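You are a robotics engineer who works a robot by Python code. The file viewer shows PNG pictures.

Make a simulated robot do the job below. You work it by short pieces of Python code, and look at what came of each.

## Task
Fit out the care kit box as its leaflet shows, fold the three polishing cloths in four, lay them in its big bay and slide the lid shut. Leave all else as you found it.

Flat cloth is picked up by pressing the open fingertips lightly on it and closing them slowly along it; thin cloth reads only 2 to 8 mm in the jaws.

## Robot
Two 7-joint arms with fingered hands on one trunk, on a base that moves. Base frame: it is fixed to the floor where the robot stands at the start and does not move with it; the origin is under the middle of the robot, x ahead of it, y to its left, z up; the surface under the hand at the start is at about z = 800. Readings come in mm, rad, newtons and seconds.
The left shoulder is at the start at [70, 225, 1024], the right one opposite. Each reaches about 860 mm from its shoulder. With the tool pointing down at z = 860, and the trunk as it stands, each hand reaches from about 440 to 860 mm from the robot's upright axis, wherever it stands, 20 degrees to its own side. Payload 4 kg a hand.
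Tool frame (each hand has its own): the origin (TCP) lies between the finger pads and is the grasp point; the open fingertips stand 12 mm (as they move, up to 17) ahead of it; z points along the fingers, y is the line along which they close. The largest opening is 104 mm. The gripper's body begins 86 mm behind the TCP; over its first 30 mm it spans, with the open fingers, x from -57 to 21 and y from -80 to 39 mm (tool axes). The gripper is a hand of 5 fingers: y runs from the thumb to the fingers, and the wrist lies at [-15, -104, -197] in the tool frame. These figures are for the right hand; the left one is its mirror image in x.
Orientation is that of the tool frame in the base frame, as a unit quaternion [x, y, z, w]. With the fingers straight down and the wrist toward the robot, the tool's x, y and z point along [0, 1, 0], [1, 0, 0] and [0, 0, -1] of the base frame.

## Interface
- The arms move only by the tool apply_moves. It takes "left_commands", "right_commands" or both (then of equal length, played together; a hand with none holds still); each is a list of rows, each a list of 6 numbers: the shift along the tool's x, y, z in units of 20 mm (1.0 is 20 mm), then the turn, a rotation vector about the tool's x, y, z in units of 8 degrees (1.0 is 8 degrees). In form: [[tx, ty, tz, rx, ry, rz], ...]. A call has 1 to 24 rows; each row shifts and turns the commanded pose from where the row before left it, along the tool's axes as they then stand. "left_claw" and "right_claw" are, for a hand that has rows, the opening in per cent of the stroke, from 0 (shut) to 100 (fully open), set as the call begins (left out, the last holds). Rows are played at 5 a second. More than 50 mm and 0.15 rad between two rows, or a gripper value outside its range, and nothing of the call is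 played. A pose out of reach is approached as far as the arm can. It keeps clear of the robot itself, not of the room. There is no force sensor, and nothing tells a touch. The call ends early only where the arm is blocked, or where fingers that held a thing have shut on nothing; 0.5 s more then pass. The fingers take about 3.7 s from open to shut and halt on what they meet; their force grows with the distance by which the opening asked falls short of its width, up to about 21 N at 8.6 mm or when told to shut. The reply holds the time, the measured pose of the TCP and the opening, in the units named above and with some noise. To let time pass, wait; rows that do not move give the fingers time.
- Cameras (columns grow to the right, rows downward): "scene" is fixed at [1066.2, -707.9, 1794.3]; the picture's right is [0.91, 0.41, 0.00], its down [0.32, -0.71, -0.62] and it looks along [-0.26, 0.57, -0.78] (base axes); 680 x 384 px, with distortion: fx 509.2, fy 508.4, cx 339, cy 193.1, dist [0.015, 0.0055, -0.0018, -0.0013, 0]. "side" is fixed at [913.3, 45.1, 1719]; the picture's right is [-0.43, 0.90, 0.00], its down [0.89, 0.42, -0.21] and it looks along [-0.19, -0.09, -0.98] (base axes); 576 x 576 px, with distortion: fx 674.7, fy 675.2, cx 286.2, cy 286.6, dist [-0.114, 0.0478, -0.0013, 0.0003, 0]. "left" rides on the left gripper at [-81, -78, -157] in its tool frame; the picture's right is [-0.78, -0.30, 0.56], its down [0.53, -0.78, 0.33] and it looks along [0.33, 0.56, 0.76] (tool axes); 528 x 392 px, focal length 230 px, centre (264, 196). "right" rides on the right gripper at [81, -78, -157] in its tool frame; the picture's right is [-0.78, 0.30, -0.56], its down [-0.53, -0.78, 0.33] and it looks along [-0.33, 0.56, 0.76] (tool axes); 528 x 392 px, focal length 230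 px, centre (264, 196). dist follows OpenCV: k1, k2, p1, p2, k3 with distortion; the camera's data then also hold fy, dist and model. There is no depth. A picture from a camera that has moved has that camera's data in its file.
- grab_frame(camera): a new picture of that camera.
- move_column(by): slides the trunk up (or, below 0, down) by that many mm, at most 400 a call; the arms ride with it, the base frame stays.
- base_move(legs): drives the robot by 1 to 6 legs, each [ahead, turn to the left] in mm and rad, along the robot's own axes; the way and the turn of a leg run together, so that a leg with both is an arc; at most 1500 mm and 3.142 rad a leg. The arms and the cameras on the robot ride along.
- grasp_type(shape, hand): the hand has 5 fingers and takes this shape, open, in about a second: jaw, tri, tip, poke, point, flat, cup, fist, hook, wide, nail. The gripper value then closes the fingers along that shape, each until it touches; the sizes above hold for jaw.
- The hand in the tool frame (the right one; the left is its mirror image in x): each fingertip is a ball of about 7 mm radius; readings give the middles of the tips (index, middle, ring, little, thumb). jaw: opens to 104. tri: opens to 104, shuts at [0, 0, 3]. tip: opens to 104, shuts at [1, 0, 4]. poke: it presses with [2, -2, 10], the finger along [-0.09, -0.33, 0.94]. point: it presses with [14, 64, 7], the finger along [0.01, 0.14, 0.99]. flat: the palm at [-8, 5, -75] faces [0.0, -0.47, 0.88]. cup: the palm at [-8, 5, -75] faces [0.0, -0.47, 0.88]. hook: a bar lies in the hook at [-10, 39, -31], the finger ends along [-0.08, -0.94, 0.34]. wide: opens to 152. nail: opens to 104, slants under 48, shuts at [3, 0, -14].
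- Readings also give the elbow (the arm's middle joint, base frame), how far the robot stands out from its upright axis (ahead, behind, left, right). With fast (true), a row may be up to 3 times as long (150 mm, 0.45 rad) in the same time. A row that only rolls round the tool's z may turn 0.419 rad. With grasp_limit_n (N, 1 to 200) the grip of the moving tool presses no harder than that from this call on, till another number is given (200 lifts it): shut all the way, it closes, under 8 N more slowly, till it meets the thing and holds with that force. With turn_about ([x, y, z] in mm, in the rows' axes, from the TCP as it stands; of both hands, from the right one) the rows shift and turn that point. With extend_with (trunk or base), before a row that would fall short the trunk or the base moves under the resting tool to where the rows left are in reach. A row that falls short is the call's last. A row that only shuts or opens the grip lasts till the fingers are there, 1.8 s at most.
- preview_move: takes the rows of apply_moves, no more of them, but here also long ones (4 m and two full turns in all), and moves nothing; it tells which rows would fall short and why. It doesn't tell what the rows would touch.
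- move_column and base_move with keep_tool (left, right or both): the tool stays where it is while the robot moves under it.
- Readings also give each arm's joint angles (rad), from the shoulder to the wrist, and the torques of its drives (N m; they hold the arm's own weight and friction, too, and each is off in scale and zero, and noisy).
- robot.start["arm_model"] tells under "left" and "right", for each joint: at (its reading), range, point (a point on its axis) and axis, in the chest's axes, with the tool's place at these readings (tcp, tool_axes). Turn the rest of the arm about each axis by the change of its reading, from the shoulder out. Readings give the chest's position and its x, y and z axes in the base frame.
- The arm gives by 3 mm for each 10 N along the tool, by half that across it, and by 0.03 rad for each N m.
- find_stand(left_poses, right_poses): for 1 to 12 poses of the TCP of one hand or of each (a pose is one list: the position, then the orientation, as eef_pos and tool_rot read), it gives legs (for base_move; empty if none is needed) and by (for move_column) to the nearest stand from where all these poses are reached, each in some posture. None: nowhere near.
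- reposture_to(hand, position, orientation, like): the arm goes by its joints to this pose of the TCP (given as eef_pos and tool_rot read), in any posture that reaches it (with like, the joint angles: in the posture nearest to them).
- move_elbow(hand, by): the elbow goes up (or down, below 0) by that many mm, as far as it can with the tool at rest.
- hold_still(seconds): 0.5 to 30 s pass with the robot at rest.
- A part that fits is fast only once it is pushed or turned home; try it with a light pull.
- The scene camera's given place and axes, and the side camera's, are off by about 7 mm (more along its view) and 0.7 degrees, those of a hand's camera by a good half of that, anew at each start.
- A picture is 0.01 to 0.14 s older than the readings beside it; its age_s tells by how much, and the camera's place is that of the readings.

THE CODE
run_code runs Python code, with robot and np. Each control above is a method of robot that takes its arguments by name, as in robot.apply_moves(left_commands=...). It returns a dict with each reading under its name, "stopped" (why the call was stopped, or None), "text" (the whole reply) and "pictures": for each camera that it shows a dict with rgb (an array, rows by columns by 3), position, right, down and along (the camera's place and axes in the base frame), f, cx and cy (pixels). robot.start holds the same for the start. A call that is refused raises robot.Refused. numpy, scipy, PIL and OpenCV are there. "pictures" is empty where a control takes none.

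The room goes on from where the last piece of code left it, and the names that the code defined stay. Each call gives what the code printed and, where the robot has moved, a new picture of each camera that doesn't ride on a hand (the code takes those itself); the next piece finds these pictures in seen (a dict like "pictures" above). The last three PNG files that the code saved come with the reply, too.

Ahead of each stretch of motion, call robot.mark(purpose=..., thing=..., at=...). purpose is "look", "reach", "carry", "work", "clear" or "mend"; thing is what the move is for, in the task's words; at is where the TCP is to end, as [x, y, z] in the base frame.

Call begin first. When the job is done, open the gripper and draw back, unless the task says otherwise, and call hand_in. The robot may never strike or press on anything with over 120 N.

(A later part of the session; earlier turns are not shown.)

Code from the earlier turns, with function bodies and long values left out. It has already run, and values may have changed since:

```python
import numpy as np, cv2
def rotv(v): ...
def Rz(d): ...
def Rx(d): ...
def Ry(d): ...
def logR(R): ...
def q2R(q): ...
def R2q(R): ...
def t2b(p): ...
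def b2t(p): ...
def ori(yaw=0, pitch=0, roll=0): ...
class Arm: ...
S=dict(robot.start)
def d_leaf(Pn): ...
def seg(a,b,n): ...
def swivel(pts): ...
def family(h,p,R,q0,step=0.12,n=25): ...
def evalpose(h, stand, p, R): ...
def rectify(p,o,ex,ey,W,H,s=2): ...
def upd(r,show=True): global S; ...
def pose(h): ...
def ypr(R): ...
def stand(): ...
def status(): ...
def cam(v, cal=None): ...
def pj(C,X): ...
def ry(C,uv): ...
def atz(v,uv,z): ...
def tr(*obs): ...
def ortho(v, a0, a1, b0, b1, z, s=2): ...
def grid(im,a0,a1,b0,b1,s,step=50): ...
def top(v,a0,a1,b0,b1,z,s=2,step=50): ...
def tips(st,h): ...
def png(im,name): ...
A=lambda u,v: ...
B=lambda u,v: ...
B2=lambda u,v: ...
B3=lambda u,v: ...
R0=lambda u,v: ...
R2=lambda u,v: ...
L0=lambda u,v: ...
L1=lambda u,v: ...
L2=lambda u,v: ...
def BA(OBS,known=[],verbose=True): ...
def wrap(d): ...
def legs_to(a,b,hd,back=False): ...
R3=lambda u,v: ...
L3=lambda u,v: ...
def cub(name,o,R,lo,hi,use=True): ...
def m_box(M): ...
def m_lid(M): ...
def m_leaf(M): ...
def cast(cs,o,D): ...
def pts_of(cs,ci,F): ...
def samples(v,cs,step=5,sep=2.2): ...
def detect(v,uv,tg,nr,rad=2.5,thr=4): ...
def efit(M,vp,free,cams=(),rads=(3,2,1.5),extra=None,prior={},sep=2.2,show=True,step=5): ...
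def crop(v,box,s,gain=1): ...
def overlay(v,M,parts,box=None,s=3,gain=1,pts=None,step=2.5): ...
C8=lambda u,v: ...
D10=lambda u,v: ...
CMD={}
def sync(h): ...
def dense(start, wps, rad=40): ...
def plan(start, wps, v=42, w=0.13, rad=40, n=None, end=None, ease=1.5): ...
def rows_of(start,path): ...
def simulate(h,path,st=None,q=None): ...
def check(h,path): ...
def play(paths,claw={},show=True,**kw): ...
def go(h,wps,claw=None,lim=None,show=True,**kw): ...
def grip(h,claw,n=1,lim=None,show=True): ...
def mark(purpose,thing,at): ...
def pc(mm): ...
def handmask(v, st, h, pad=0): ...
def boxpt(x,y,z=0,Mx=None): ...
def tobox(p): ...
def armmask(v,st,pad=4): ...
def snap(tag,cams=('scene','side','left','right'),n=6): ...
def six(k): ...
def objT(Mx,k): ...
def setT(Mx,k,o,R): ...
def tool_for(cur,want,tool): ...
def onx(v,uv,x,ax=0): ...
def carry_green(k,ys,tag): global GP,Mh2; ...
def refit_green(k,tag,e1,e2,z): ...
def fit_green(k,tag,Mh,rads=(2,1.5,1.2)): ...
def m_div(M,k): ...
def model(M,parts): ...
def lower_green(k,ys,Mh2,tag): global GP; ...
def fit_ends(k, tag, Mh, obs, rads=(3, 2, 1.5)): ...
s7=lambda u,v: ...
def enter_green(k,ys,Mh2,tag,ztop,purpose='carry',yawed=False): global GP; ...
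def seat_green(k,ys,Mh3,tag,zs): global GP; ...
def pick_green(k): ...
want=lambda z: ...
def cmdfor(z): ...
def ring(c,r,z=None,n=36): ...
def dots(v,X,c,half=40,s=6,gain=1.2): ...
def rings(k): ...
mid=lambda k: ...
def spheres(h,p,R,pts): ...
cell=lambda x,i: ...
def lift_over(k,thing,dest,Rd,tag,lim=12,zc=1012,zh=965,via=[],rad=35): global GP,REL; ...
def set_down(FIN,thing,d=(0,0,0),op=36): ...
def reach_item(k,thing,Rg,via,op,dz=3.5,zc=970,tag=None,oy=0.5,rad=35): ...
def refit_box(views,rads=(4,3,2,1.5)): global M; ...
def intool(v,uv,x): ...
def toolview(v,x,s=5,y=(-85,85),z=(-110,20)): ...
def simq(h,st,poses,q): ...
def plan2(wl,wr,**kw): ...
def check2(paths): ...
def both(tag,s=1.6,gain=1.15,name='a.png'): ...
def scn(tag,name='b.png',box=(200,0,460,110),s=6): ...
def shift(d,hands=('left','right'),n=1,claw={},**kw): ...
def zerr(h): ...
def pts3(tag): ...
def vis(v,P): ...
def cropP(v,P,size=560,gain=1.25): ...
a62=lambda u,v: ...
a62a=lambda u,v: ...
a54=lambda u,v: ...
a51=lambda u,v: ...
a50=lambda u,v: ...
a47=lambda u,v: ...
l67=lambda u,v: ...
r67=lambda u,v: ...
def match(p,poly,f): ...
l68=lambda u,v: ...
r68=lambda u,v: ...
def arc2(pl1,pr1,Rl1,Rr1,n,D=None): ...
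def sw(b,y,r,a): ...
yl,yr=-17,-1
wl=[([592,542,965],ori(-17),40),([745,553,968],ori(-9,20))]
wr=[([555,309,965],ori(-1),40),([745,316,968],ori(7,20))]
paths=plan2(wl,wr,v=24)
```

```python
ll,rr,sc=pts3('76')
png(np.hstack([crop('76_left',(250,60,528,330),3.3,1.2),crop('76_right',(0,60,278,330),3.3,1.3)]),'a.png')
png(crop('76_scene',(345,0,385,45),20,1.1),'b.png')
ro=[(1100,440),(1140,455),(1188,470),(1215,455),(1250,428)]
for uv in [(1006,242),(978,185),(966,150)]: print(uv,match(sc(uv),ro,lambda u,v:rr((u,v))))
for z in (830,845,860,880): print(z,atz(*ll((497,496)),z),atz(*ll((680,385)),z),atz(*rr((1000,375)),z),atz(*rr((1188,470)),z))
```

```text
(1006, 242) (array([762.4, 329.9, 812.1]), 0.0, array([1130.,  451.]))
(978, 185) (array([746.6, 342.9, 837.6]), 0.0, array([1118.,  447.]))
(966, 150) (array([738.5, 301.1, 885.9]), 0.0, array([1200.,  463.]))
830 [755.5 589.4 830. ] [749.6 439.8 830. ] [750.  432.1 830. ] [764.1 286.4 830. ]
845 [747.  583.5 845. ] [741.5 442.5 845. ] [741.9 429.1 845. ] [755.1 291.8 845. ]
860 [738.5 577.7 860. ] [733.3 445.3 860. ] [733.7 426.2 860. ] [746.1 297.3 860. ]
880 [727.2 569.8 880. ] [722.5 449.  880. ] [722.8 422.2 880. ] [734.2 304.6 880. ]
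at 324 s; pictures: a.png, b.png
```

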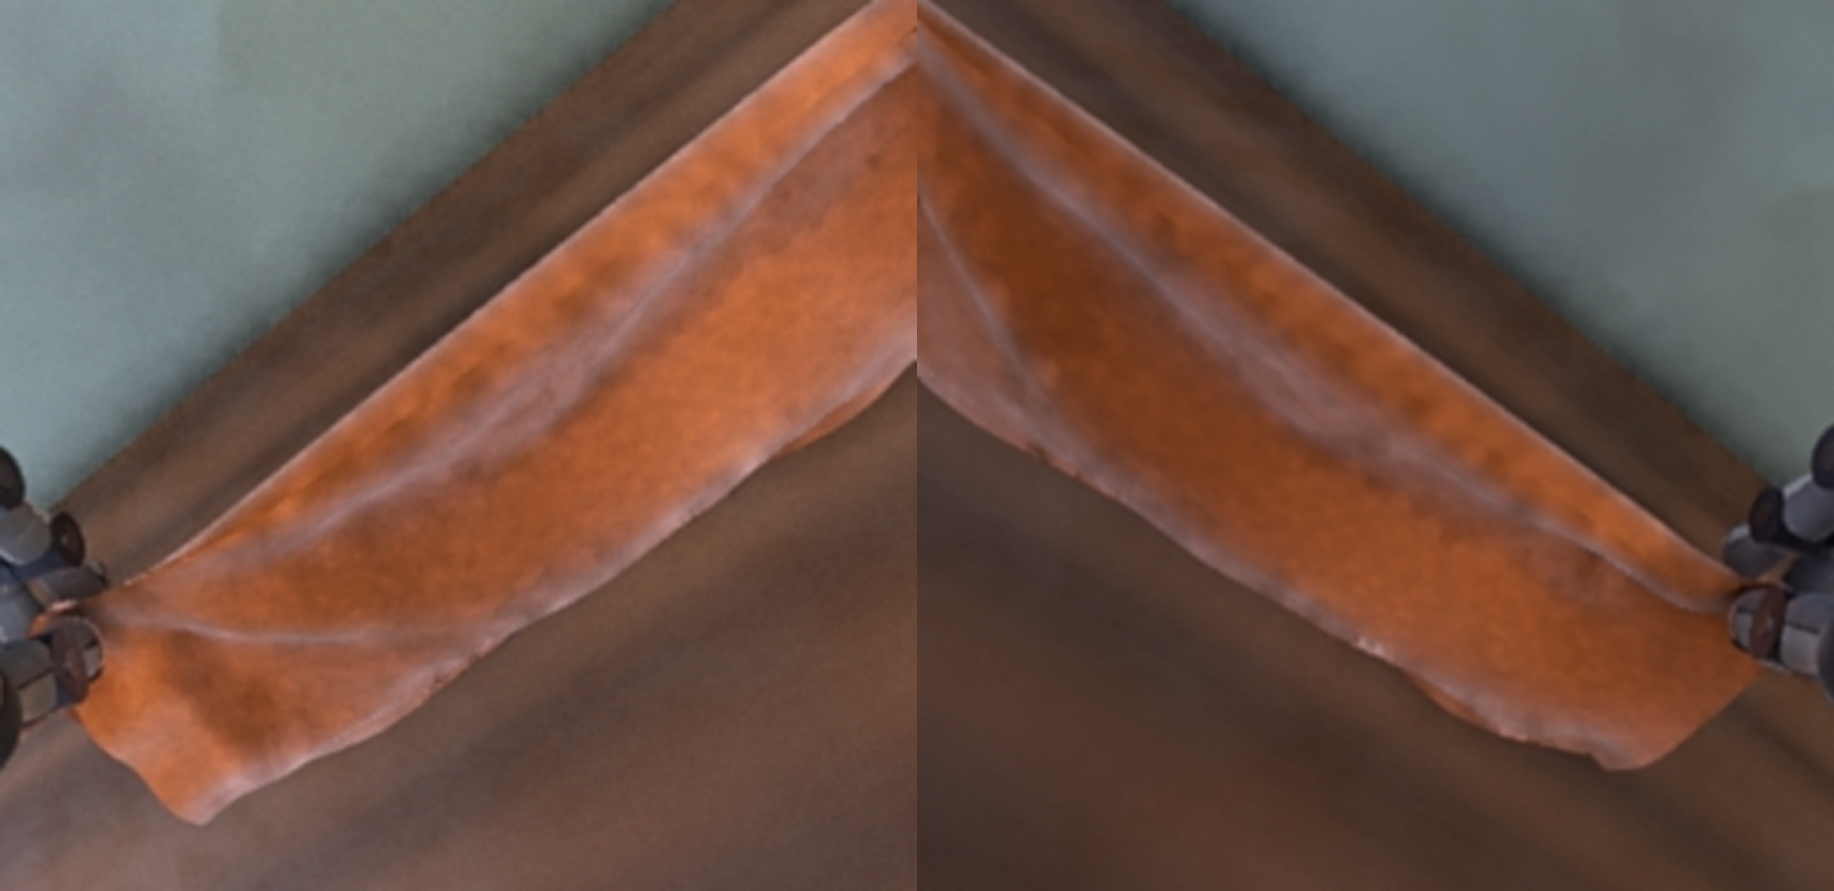

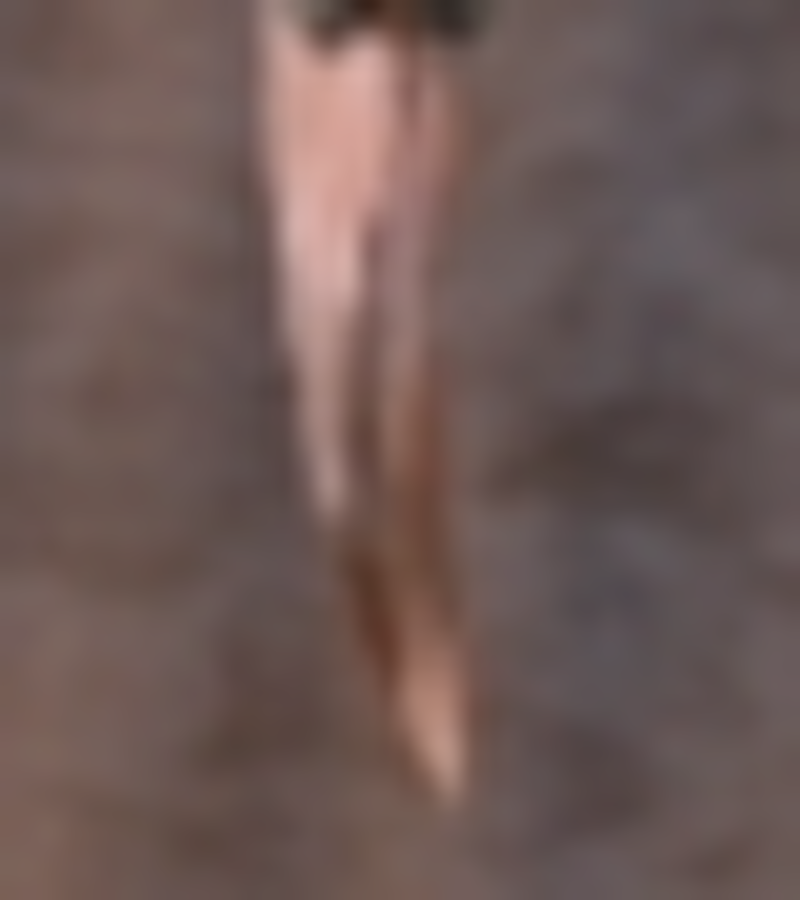

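```python
mark('work','orange cloth',[565,435,826])
def sw(b,y,dz): return [([742,b,938+dz],ori(y,24),15),([690,b,914+dz],ori(y,25),30),([620,b,872+dz],ori(y,23),30),([565,b,826+dz],ori(y,20))]
paths=plan2(sw(553,-9,0),sw(316,7,-1.5),v=17)
if check2(paths): play(paths)
both('77a')
mark('clear','orange cloth',[600,435,890])
shift([-4,0,1],n=5,claw={'left':pc(38),'right':pc(38)})
paths=plan2([([558,555,852],ori(-12,18),15),([620,560,890],ori(-38,8))],[([558,314,851],ori(12,18),15),([575,300,890],ori(38,8))],v=25)
if check2(paths): play(paths,{'left':pc(45),'right':pc(45)})
both('77',name='b.png')
ims=[top(v,510,750,260,610,804,2,20) for v in ['77_left','77_right','77_scene']]
png(np.vstack([np.hstack(ims[:2]),np.hstack([ims[2],ims[2]*0])]),'c.png')
```

```text
sim left rows 16 ikerr 0.000 leaflet 655 swivel 79..88 (end 88) reach 433 limit 0.52 q [0.05, 1.06, -0.91, 1.99, -0.47, -0.62, 1.49]
sim right rows 16 ikerr 0.000 leaflet 130 swivel 76..88 (end 76) reach 464 limit 0.49 q [0.89, 0.29, -1.96, 1.81, -0.23, -1.51, 1.9]
preview: ['every row is in reach']
t 327.2 stand [ 137.1  286.     2.1 1290.6]
  left [564.4 551.9 825.6] [-9.  20.3  0.1] err [-0.6 -1.1 -0.4] [ 0.1 -0.3  0. ] w 0.2 elb [ 209.6  792.3 1114. ] q [0.05, 1.05, -0.91, 1.98, -0.49, -0.63, 1.5]
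  right [565.9 317.2 826.7] [ 6.8 19.8  0.4] err [0.9 1.2 2.2] [ 0.3  0.3 -0.1] w 0.0 elb [ 464.2   -3.7 1084. ] q [0.9, 0.29, -1.96, 1.81, -0.22, -1.51, 1.9]
t 329.5 stand [ 137.1  286.1    2.1 1290.6]
  left [559.9 552.4 826.6] [-9.1 20.3  0.1] err [-1.1 -0.6 -0.4] [ 0.1 -0.3 -0. ] w 37.7 elb [ 206.8  793.5 1116. ] q [0.03, 1.06, -0.91, 2.0, -0.5, -0.63, 1.51]
  right [561.9 317.2 827.3] [ 6.8 19.8  0.3] err [0.9 1.2 1.8] [ 0.2  0.2 -0.1] w 38.9 elb [ 462.9   -4.2 1083. ] q [0.89, 0.29, -1.96, 1.82, -0.23, -1.52, 1.9]
sim left rows 7 ikerr 0.000 leaflet 658 swivel 90..105 (end 105) reach 418 limit 0.45 q [1.1, 1.19, -1.71, 1.85, 1.06, -0.29, 0.19]
sim right rows 7 ikerr 0.000 leaflet 107 swivel 76..97 (end 97) reach 417 limit 0.49 q [1.28, 0.52, -2.02, 2.02, 0.18, -0.92, 1.49]
preview: ['every row is in reach']
t 331.3 stand [ 137.   285.9    2.1 1290.2]
  left [619.2 560.1 889.6] [-37.9   8.2   0.1] err [-0.8  0.1 -0.4] [-0.  -0.2  0.1] w 43.5 elb [ 309.6  816.7 1222. ] q [1.08, 1.2, -1.69, 1.85, 1.05, -0.3, 0.19]
  right [575.6 301.  892.8] [38.   7.9  0.3] err [0.6 1.  2.8] [0.1 0.3 0. ] w 44.5 elb [ 501.9  -74.6 1201. ] q [1.29, 0.52, -2.02, 2.02, 0.2, -0.92, 1.49]
at 331 s; pictures: scene, side, a.png, b.png, c.png
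```

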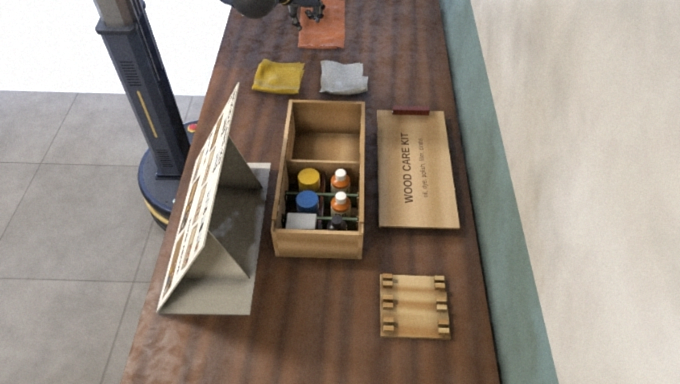

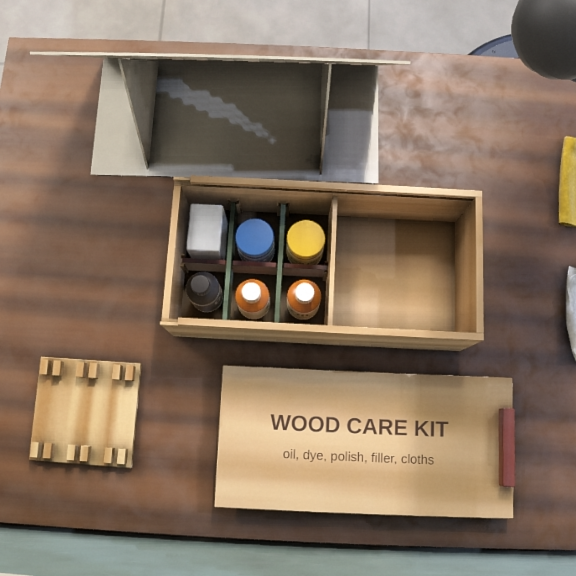

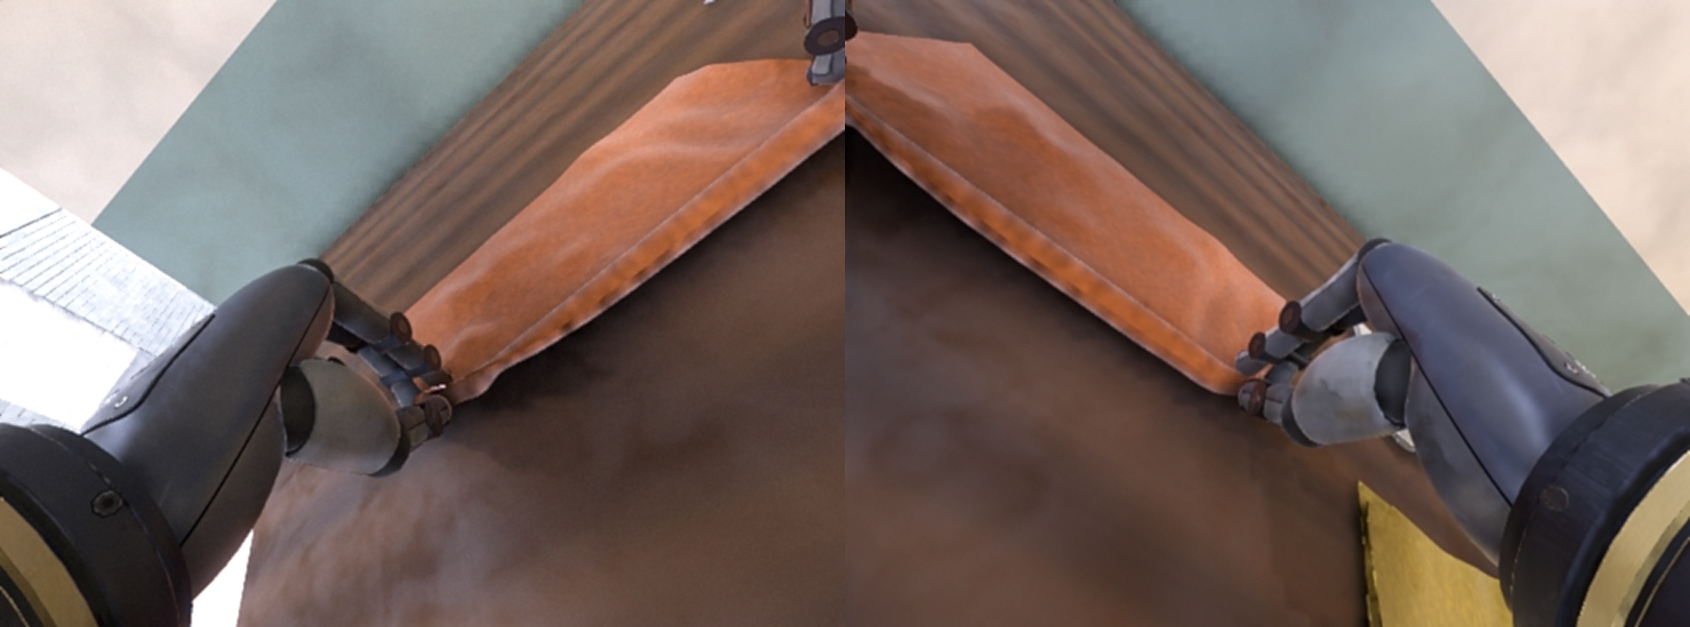

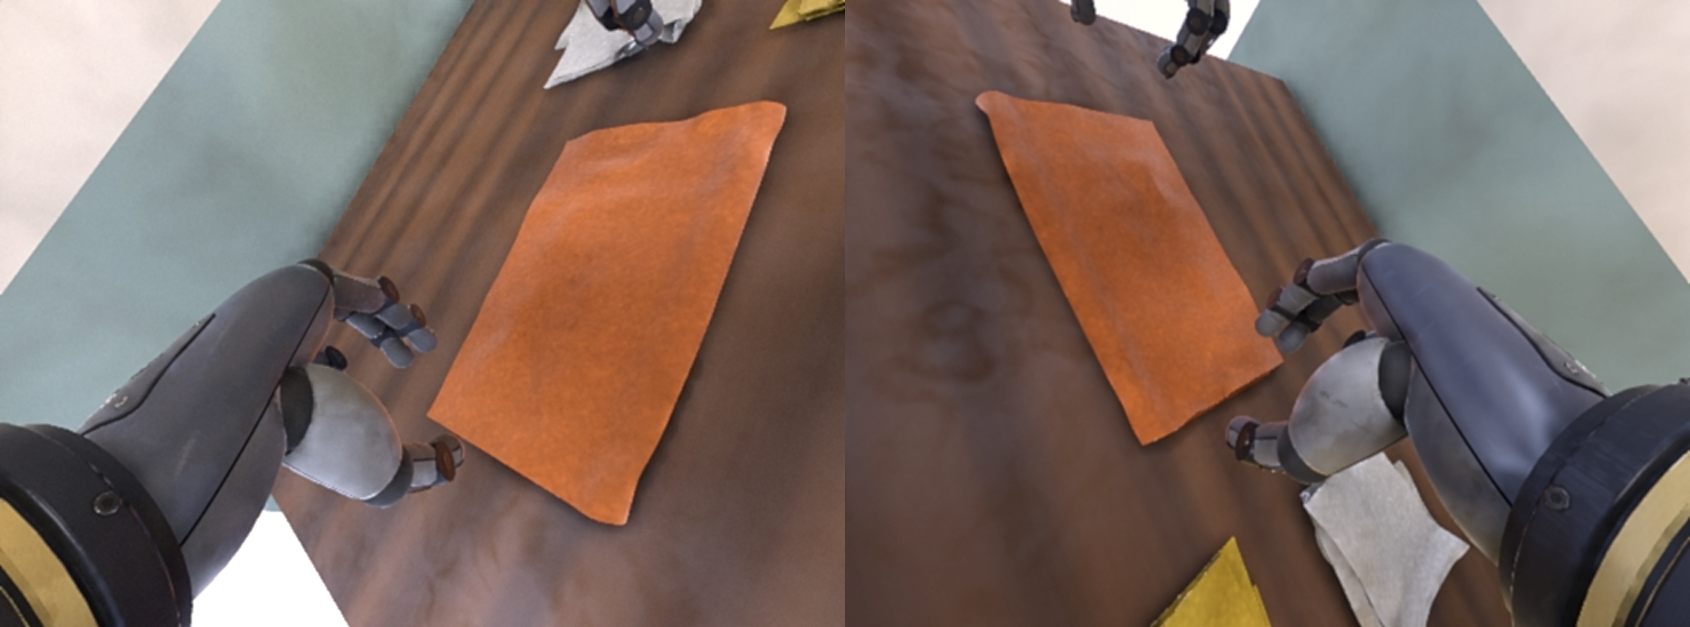

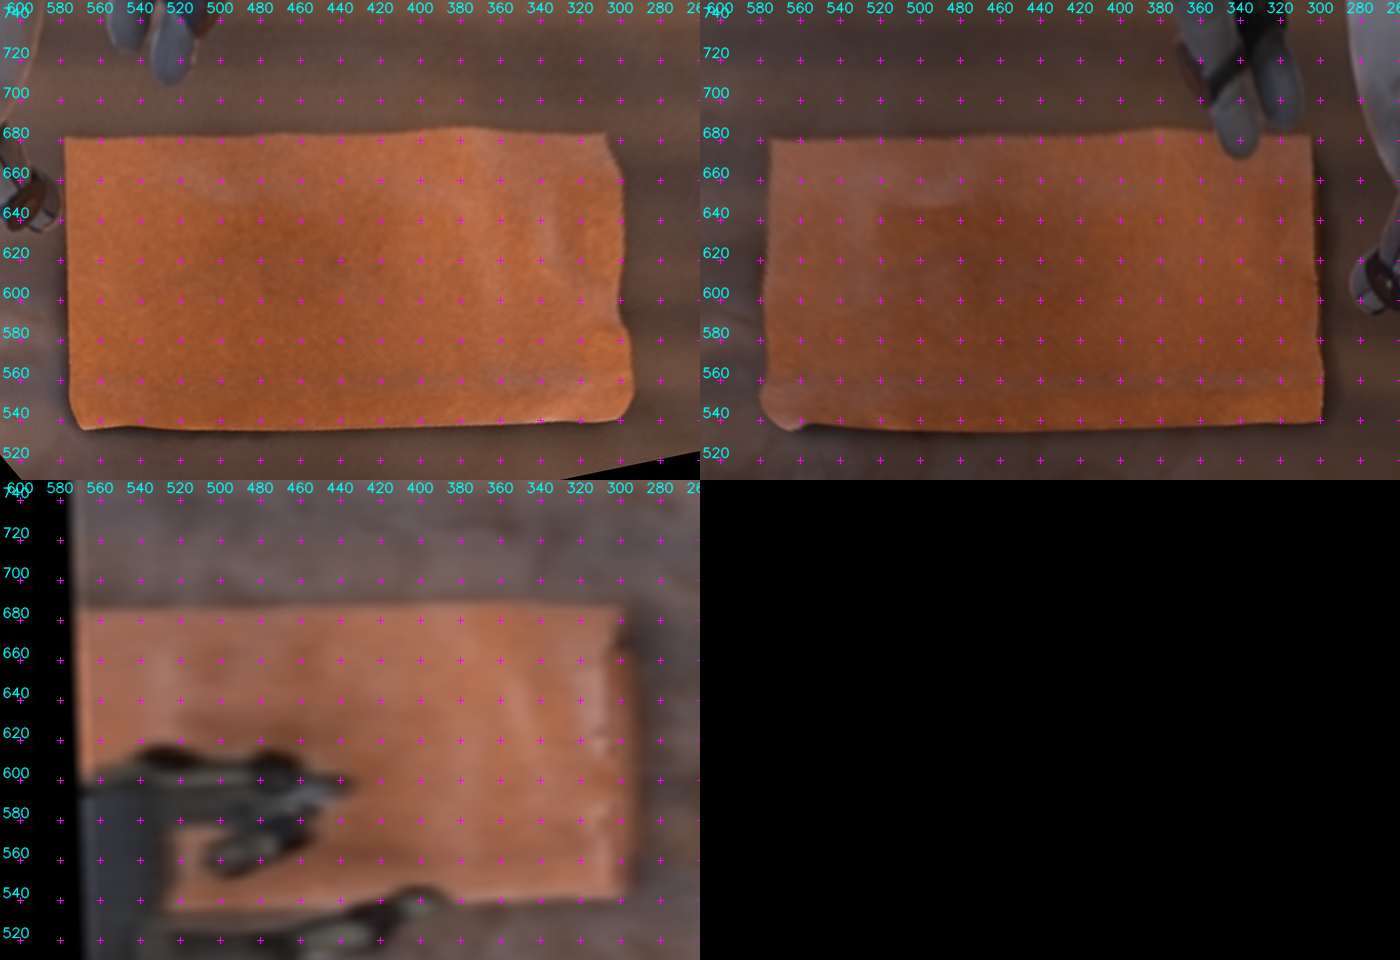

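```python
status()
yl,yr=-86,88
wl=[([652,490,878],ori(-70),40),([652,439,845],ori(yl),20),([652,438.3,811.3],ori(yl))]
wr=[([556,385,878],ori(72),40),([555.5,436,845],ori(yr),20),([555.5,436.3,810.5],ori(yr))]
paths=plan2(wl,wr,v=30,end=(15,6))
ok=check2(paths)
for h,a,y,sg in [('left',652,-88,-1),('right',555.5,84,1)]:
    q=simulate(h,paths[h]); pa=plan(paths[h][-1],[([a,445,915],ori(y,4*sg),25),([a,490,952],ori(y,22*sg))]); q=simulate(h,pa,q=q)
    pb=plan(pa[-1],[([a,478,932],ori(y,22*sg),15),([a,390,903],ori(y,18*sg),30),([a,325,865],ori(y,12*sg),30),([a,285,829],ori(y,6+8*sg))],v=16); simulate(h,pb,q=q)
```

```text
t 331.3 stand [ 137.   285.9    2.1 1290.2]
  left [619.2 560.1 889.6] [-37.9   8.2   0.1] w 43.5 tri elb [ 309.6  816.7 1222. ] q [1.08, 1.2, -1.69, 1.85, 1.05, -0.3, 0.19]
  right [575.6 301.  892.8] [38.   7.9  0.3] w 44.5 tri elb [ 501.9  -74.6 1201. ] q [1.29, 0.52, -2.02, 2.02, 0.2, -0.92, 1.49]
sim left rows 13 ikerr 0.000 leaflet 628 swivel 97..106 (end 97) reach 541 limit 0.68 q [1.1, 0.63, -1.7, 1.26, 2.02, -0.73, -1.27]
sim right rows 13 ikerr 0.000 leaflet 132 swivel 99..138 (end 137) reach 525 limit 0.02 q [1.52, -0.19, -2.54, 1.35, 0.82, 0.03, 0.94]
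preview: ['every row is in reach']
sim left rows 13 ikerr 0.000 leaflet 628 swivel 97..106 (end 97) reach 541 limit 0.68 q [1.1, 0.63, -1.7, 1.26, 2.02, -0.73, -1.27]
sim left rows 7 ikerr 0.000 leaflet 618 swivel 97..104 (end 104) reach 535 limit 0.67 q [1.55, 0.69, -1.9, 1.57, 1.75, -1.03, -0.77]
sim left rows 17 ikerr 0.000 leaflet 490 swivel 93..104 (end 93) reach 549 limit 0.66 q [1.17, 0.3, -1.77, 1.21, 1.8, -0.68, -0.89]
sim right rows 13 ikerr 0.000 leaflet 132 swivel 99..138 (end 137) reach 525 limit 0.02 q [1.52, -0.19, -2.54, 1.35, 0.82, 0.03, 0.94]
sim right rows 7 ikerr 0.000 leaflet 238 swivel 103..136 (end 103) reach 518 limit 0.05 q [1.41, 0.16, -2.0, 1.64, 0.57, -0.15, 0.86]
sim right rows 17 ikerr 0.000 leaflet 127 swivel 102..116 (end 116) reach 467 limit 0.32 q [1.33, 0.54, -2.24, 1.69, 0.43, 0.07, 0.71]
at 331 s; pictures: scene, side
```

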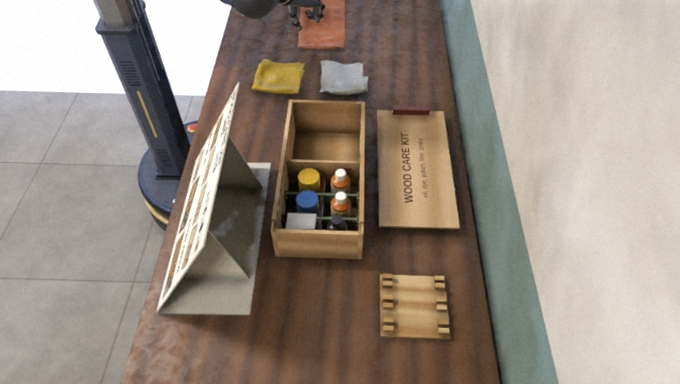

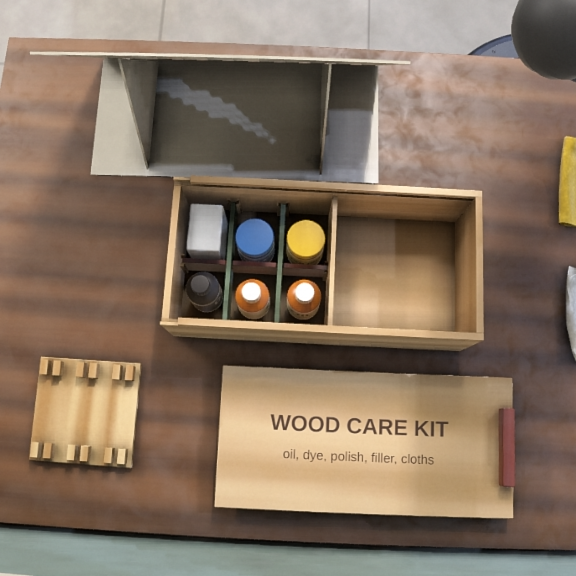

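```python
yl,yr=-88,85
wl=[([558,490,878],ori(-72),40),([556,439,845],ori(yl),20),([556,438.3,811.0],ori(yl))]
wr=[([650,385,878],ori(70),40),([651.5,436,845],ori(yr),20),([651.5,436.3,810.3],ori(yr))]
paths=plan2(wl,wr,v=30,end=(15,6))
ok=check2(paths)
for h,a,y,sg in [('left',556,-90,-1),('right',652,83,1)]:
    q=simulate(h,paths[h]); pa=plan(paths[h][-1],[([a,445,915],ori(y,4*sg),25),([a,490,952],ori(y,22*sg))]); q=simulate(h,pa,q=q)
    pb=plan(pa[-1],[([a,478,932],ori(y,22*sg),15),([a,390,903],ori(y,18*sg),30),([a,325,865],ori(y,12*sg),30),([a,285,829],ori(y,6+8*sg))],v=16); simulate(h,pb,q=q)
```

```text
sim left rows 13 ikerr 0.000 leaflet 598 swivel 102..107 (end 102) reach 465 limit 0.65 q [1.11, 0.81, -1.85, 1.64, 1.82, -0.55, -1.06]
sim right rows 13 ikerr 0.109 leaflet 134 swivel 99..143 (end 139) reach 589 limit 0.02 q [1.42, -0.21, -2.55, 0.94, 0.04, 0.32, 1.72]
preview: ['every row is in reach']
sim left rows 13 ikerr 0.000 leaflet 598 swivel 102..107 (end 102) reach 465 limit 0.65 q [1.11, 0.81, -1.85, 1.64, 1.82, -0.55, -1.06]
sim left rows 7 ikerr 0.000 leaflet 593 swivel 102..103 (end 103) reach 458 limit 0.55 q [1.57, 0.86, -1.95, 1.96, 1.57, -0.99, -0.55]
sim left rows 17 ikerr 0.000 leaflet 452 swivel 95..104 (end 95) reach 473 limit 0.56 q [1.18, 0.43, -1.89, 1.61, 1.47, -0.56, -0.49]
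sim right rows 13 ikerr 0.109 leaflet 134 swivel 99..143 (end 139) reach 589 limit 0.02 q [1.42, -0.21, -2.55, 0.94, 0.04, 0.32, 1.72]
sim right rows 7 ikerr 0.000 leaflet 272 swivel 113..139 (end 113) reach 584 limit 0.03 q [1.49, 0.06, -2.11, 1.28, 0.02, 0.17, 1.53]
sim right rows 17 ikerr 0.000 leaflet 145 swivel 112..120 (end 116) reach 538 limit 0.32 q [1.31, 0.44, -2.16, 1.32, -0.1, 0.33, 1.3]
at 331 s; pictures: scene, side
```

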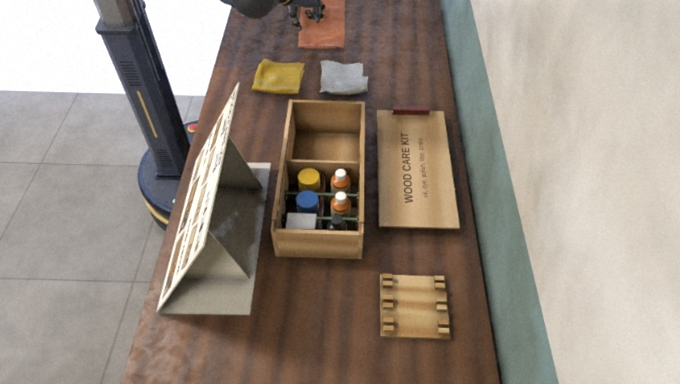

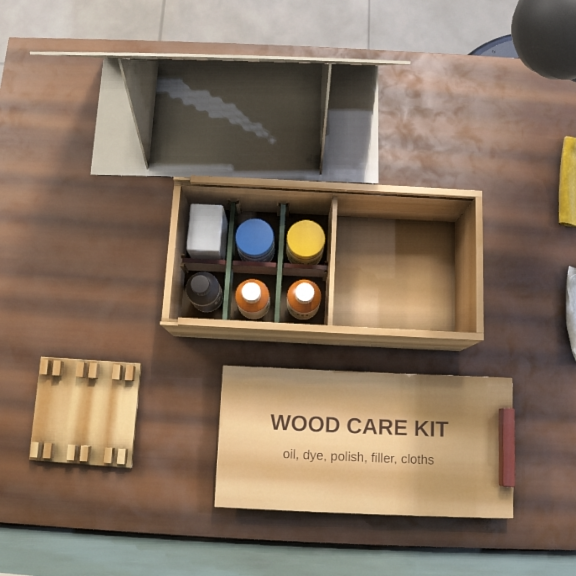

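```python
for yr,mid in [(80,(650,395,870)),(78,(650,400,865))]:
    yl=-88
    wl=[([558,490,878],ori(-72),40),([556,439,845],ori(yl),20),([556,438.3,811.0],ori(yl))]
    wr=[(mid,ori(yr-22),40),([651.5,436,845],ori(yr-4),20),([651.5,436.3,810.3],ori(yr))]
    paths=plan2(wl,wr,v=30,end=(15,6))
    ok=check2(paths)
```

```text
sim left rows 13 ikerr 0.000 leaflet 598 swivel 102..107 (end 102) reach 465 limit 0.65 q [1.11, 0.81, -1.85, 1.64, 1.82, -0.55, -1.06]
sim right rows 13 ikerr 0.150 leaflet 134 swivel 99..143 (end 138) reach 582 limit 0.02 q [1.44, -0.2, -2.54, 0.99, -0.01, 0.23, 1.84]
preview: ['every row is in reach']
sim left rows 13 ikerr 0.000 leaflet 598 swivel 102..107 (end 102) reach 465 limit 0.65 q [1.11, 0.81, -1.85, 1.64, 1.82, -0.55, -1.06]
sim right rows 13 ikerr 0.158 leaflet 133 swivel 99..143 (end 138) reach 580 limit 0.02 q [1.44, -0.2, -2.54, 1.01, -0.03, 0.2, 1.89]
preview: ['every row is in reach']
at 331 s; pictures: scene, side
```

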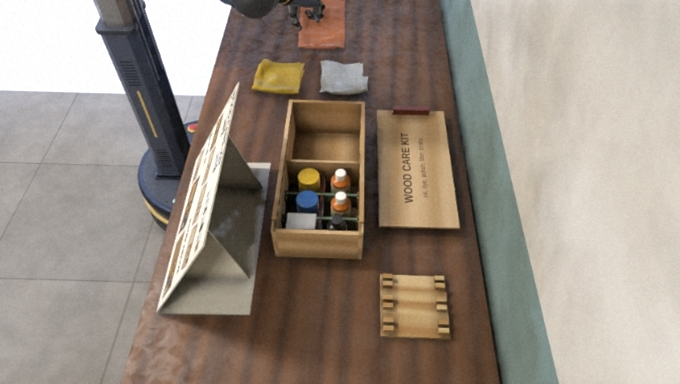

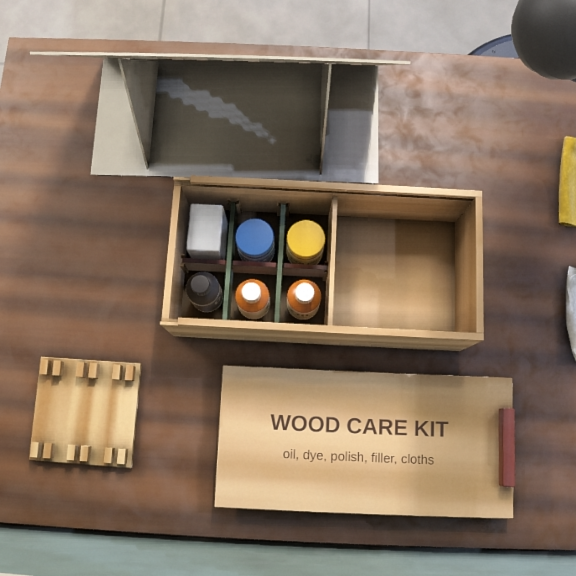

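```python
mark('reach','orange cloth',[604,437,811])
yl,yr=-90,85
wl=[([654,490,878],ori(-72),40),([653,439,845],ori(yl),20),([653,438.3,814],ori(yl))]
wr=[([556,385,878],ori(70),40),([555,436,845],ori(yr),20),([555,436.3,813],ori(yr))]
paths=plan2(wl,wr,v=30,end=(15,7))
if check2(paths): play(paths,{'left':pc(45),'right':pc(45)})
both('78'); print(tips(S,'left'),tips(S,'right'))
```

```text
sim left rows 13 ikerr 0.000 leaflet 627 swivel 96..106 (end 96) reach 547 limit 0.68 q [1.1, 0.61, -1.69, 1.22, 2.04, -0.79, -1.35]
sim right rows 13 ikerr 0.000 leaflet 131 swivel 98..134 (end 133) reach 519 limit 0.08 q [1.5, -0.15, -2.48, 1.38, 0.81, -0.04, 0.93]
preview: ['every row is in reach']
t 334.4 stand [ 136.8  286.1    2.1 1288.9]
  left [652.4 437.7 814.5] [-89.6   0.2   0.2] err [-0.6 -0.6  0.5] [-0.2 -0.2  0.4] w 43.7 elb [ 441.7  696.8 1160. ] q [1.1, 0.62, -1.69, 1.24, 2.03, -0.78, -1.34]
  right [555.6 437.5 815.6] [84.9 -0.1  0.2] err [0.6 1.2 2.6] [-0.1  0.2 -0.1] w 44.5 elb [ 536.6  123.3 1242. ] q [1.47, -0.11, -2.41, 1.38, 1.3, -0.1, 0.39]
[[643.9 408.2 810.3]
 [662.  407.5 810.3]
 [677.3 445.1 870.7]
 [688.9 447.2 875.9]
 [651.9 467.8 811.7]] [[549.7 469.2 811.5]
 [565.5 467.  812.2]
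 [580.5 427.7 871.6]
 [592.3 427.  878.2]
 [552.3 407.5 812.4]]
at 334 s; pictures: scene, side, a.png
```

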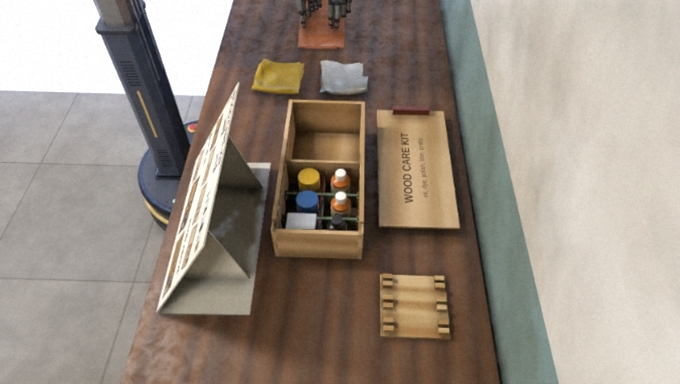

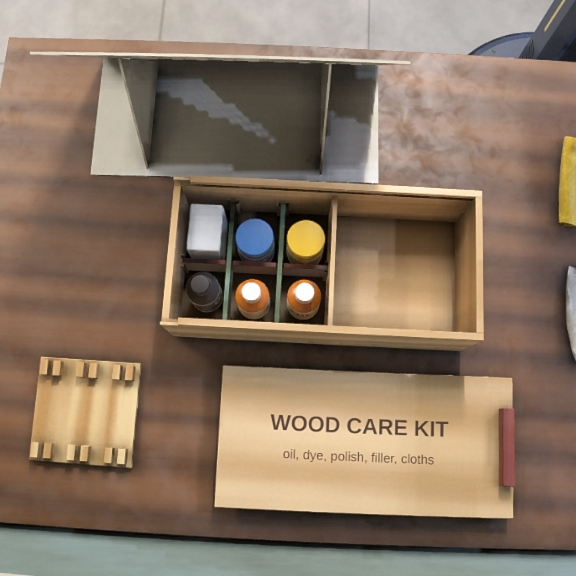

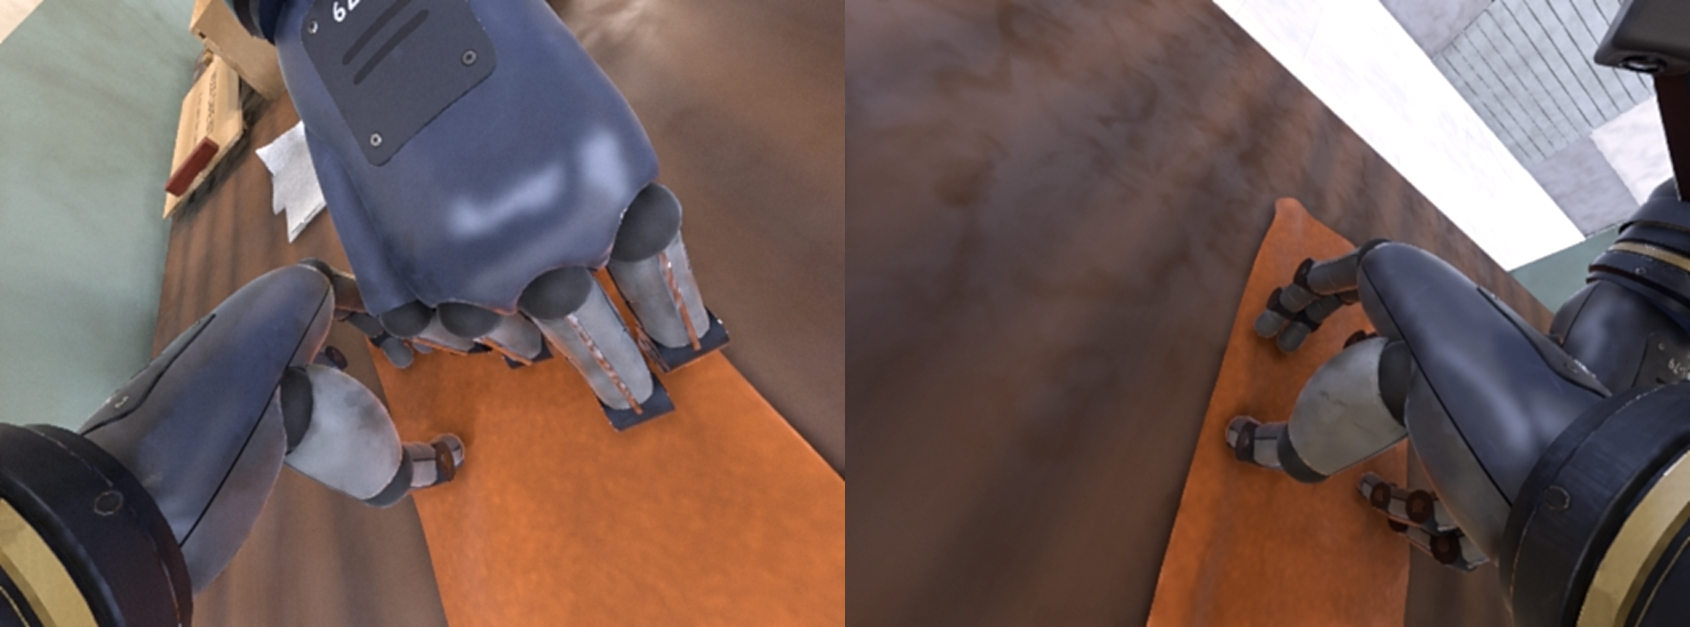

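```python
mark('work','orange cloth',[604,490,952])
play({'left':[(CMD['left'][0]+[0,0,-3.3],CMD['left'][1])],'right':[(CMD['right'][0]+[0,0,-3.5],CMD['right'][1])]})
shift([0,0,0],n=8,claw={'left':0,'right':0})
both('79a')
shift([0,0,47],n=4)
both('79',name='c.png'); scn('79')
```

```text
t 335.0 stand [ 136.2  285.9    2.1 1292.4]
  left [652.7 437.3 813.5] [-89.6   0.3   0.3] err [-0.3 -1.   2.8] [-0.3 -0.3  0.4] w 44.0 elb [ 440.9  694.9 1160. ] q [1.09, 0.61, -1.68, 1.22, 2.04, -0.78, -1.36]
  right [555.4 437.9 813.3] [84.9  0.1  0.3] err [0.4 1.6 3.8] [ 0.1  0.3 -0.1] w 44.7 elb [ 535.4  120.5 1236. ] q [1.44, -0.1, -2.39, 1.36, 1.34, -0.11, 0.31]
t 339.0 stand [ 135.7  285.4    2.1 1292.3]
  left [652.2 436.6 814.4] [-89.6   0.3   0.2] err [-0.8 -1.7  3.7] [-0.3 -0.2  0.4] w 0.0 elb [ 440.9  694.9 1160. ] q [1.09, 0.61, -1.68, 1.22, 2.04, -0.78, -1.35]
  right [556.  438.  814.6] [84.9  0.1 -0. ] err [1.  1.7 5.1] [ 0.1 -0.  -0.1] w 0.0 elb [ 535.6  118.3 1234. ] q [1.44, -0.09, -2.38, 1.37, 1.31, -0.12, 0.32]
t 340.4 stand [ 137.   285.9    2.1 1291.7]
  left [651.9 438.  857.6] [-89.6   0.2   0.2] err [-1.1 -0.3 -0.1] [-0.2 -0.2  0.4] w 0.0 elb [ 440.6  712.4 1186. ] q [1.18, 0.67, -1.7, 1.35, 2.01, -0.81, -1.24]
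  right [555.7 437.4 859.4] [84.9  0.   0.2] err [0.7 1.1 2.9] [ 0.1  0.2 -0.1] w 0.0 elb [ 541.3   87.7 1248. ] q [1.47, 0.01, -2.22, 1.49, 1.32, -0.27, 0.26]
at 340 s; pictures: scene, side, a.png, c.png, b.png
```

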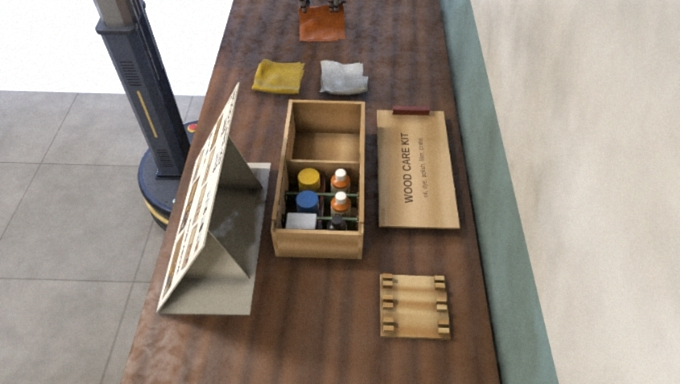

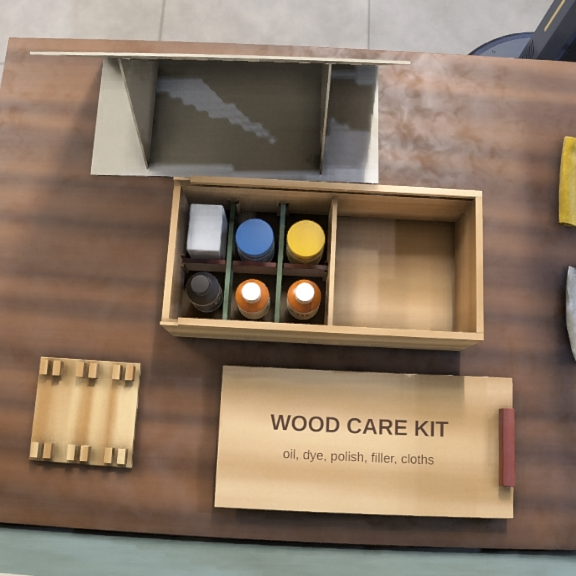

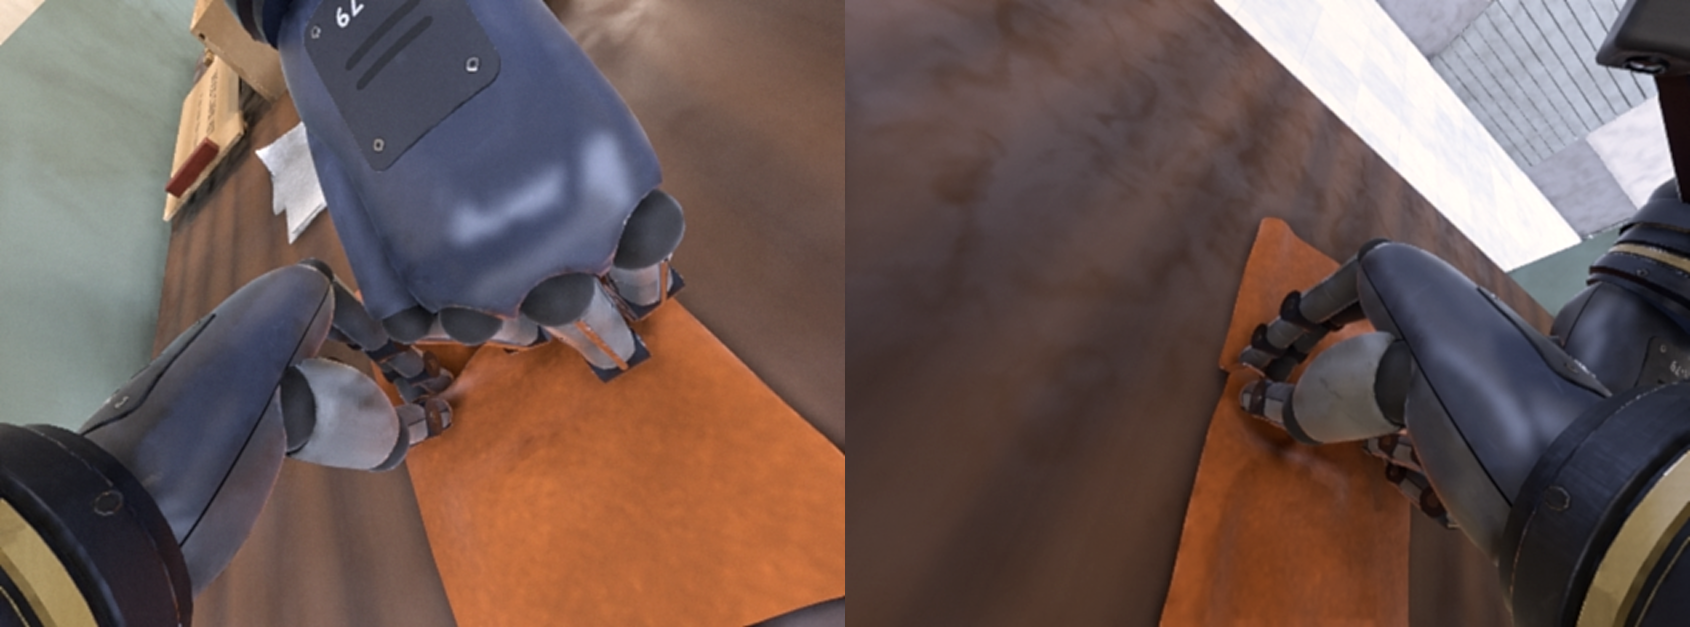

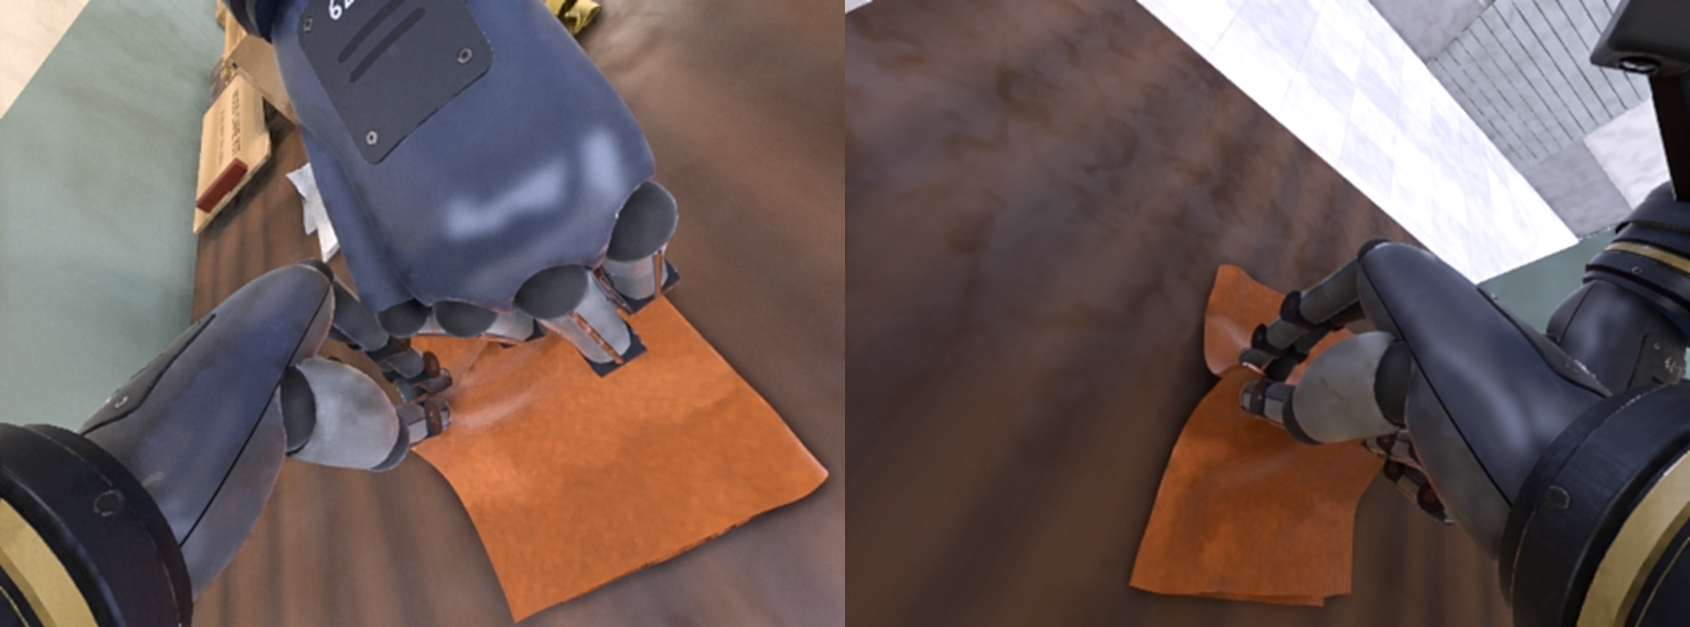

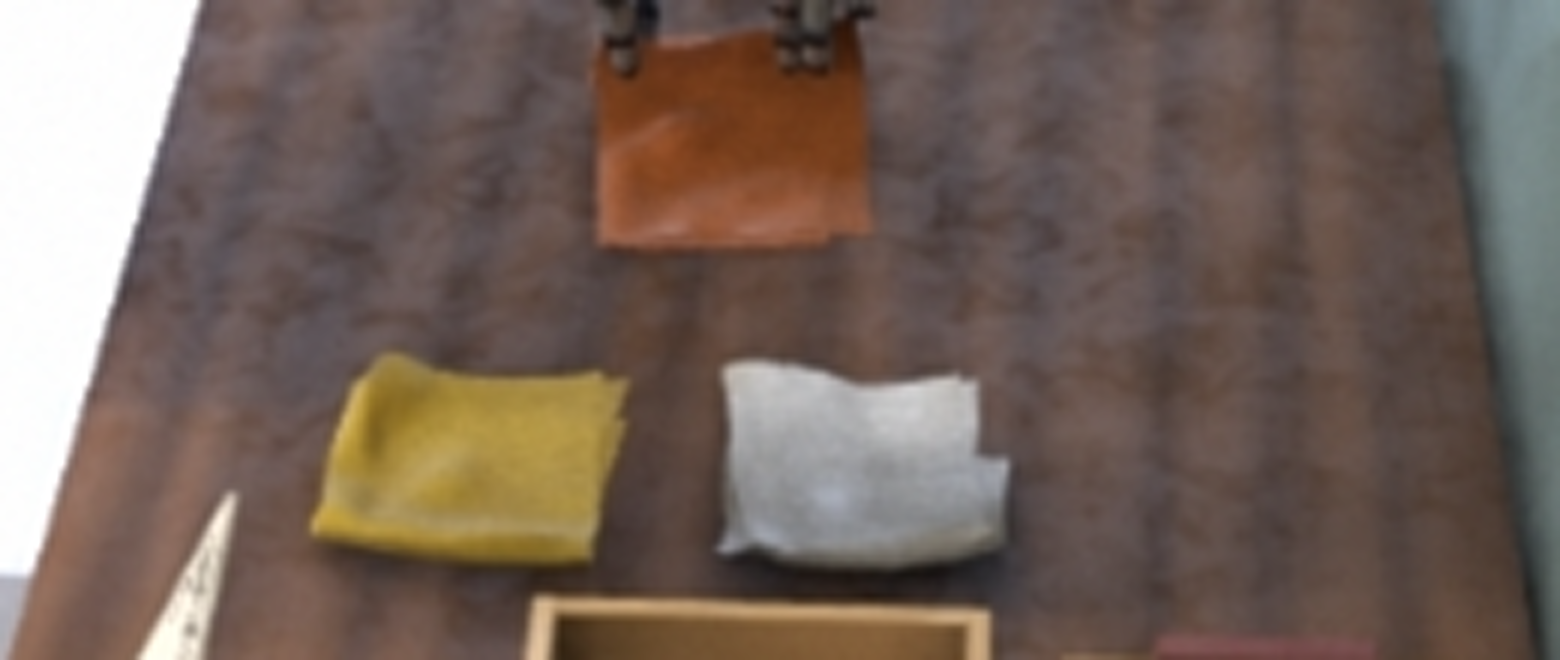

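```python
paths=plan2([([653,447,915],ori(-90,-4),25),([653,497,955],ori(-90,-22))],[([555,445,913],ori(85,4),25),([555,495,953],ori(85,22))],v=22,w=0.11)
if check2(paths): play(paths)
both('80'); scn('80')
```

```text
sim left rows 7 ikerr 0.000 leaflet 619 swivel 97..103 (end 103) reach 523 limit 0.69 q [1.54, 0.71, -1.87, 1.56, 1.75, -1.06, -0.83]
sim right rows 7 ikerr 0.000 leaflet 224 swivel 97..116 (end 97) reach 495 limit 0.35 q [1.35, 0.18, -1.92, 1.62, 0.93, -0.19, 0.42]
preview: ['every row is in reach']
t 342.4 stand [ 137.2  286.1    2.1 1292.7]
  left [652.2 496.9 955.3] [-89.7 -22.   -0.1] err [-0.8 -0.1  0.3] [0.  0.1 0.3] w 0.0 elb [ 452.8  723.5 1274. ] q [1.52, 0.71, -1.85, 1.57, 1.73, -1.07, -0.82]
  right [556.5 495.9 956.1] [85.  21.9  0.3] err [1.5 0.9 3.1] [-0.1  0.3  0.2] w 0.0 elb [ 532.9   33.8 1207. ] q [1.33, 0.18, -1.88, 1.61, 1.04, -0.22, 0.3]
at 345 s; pictures: scene, side, a.png, b.png
```

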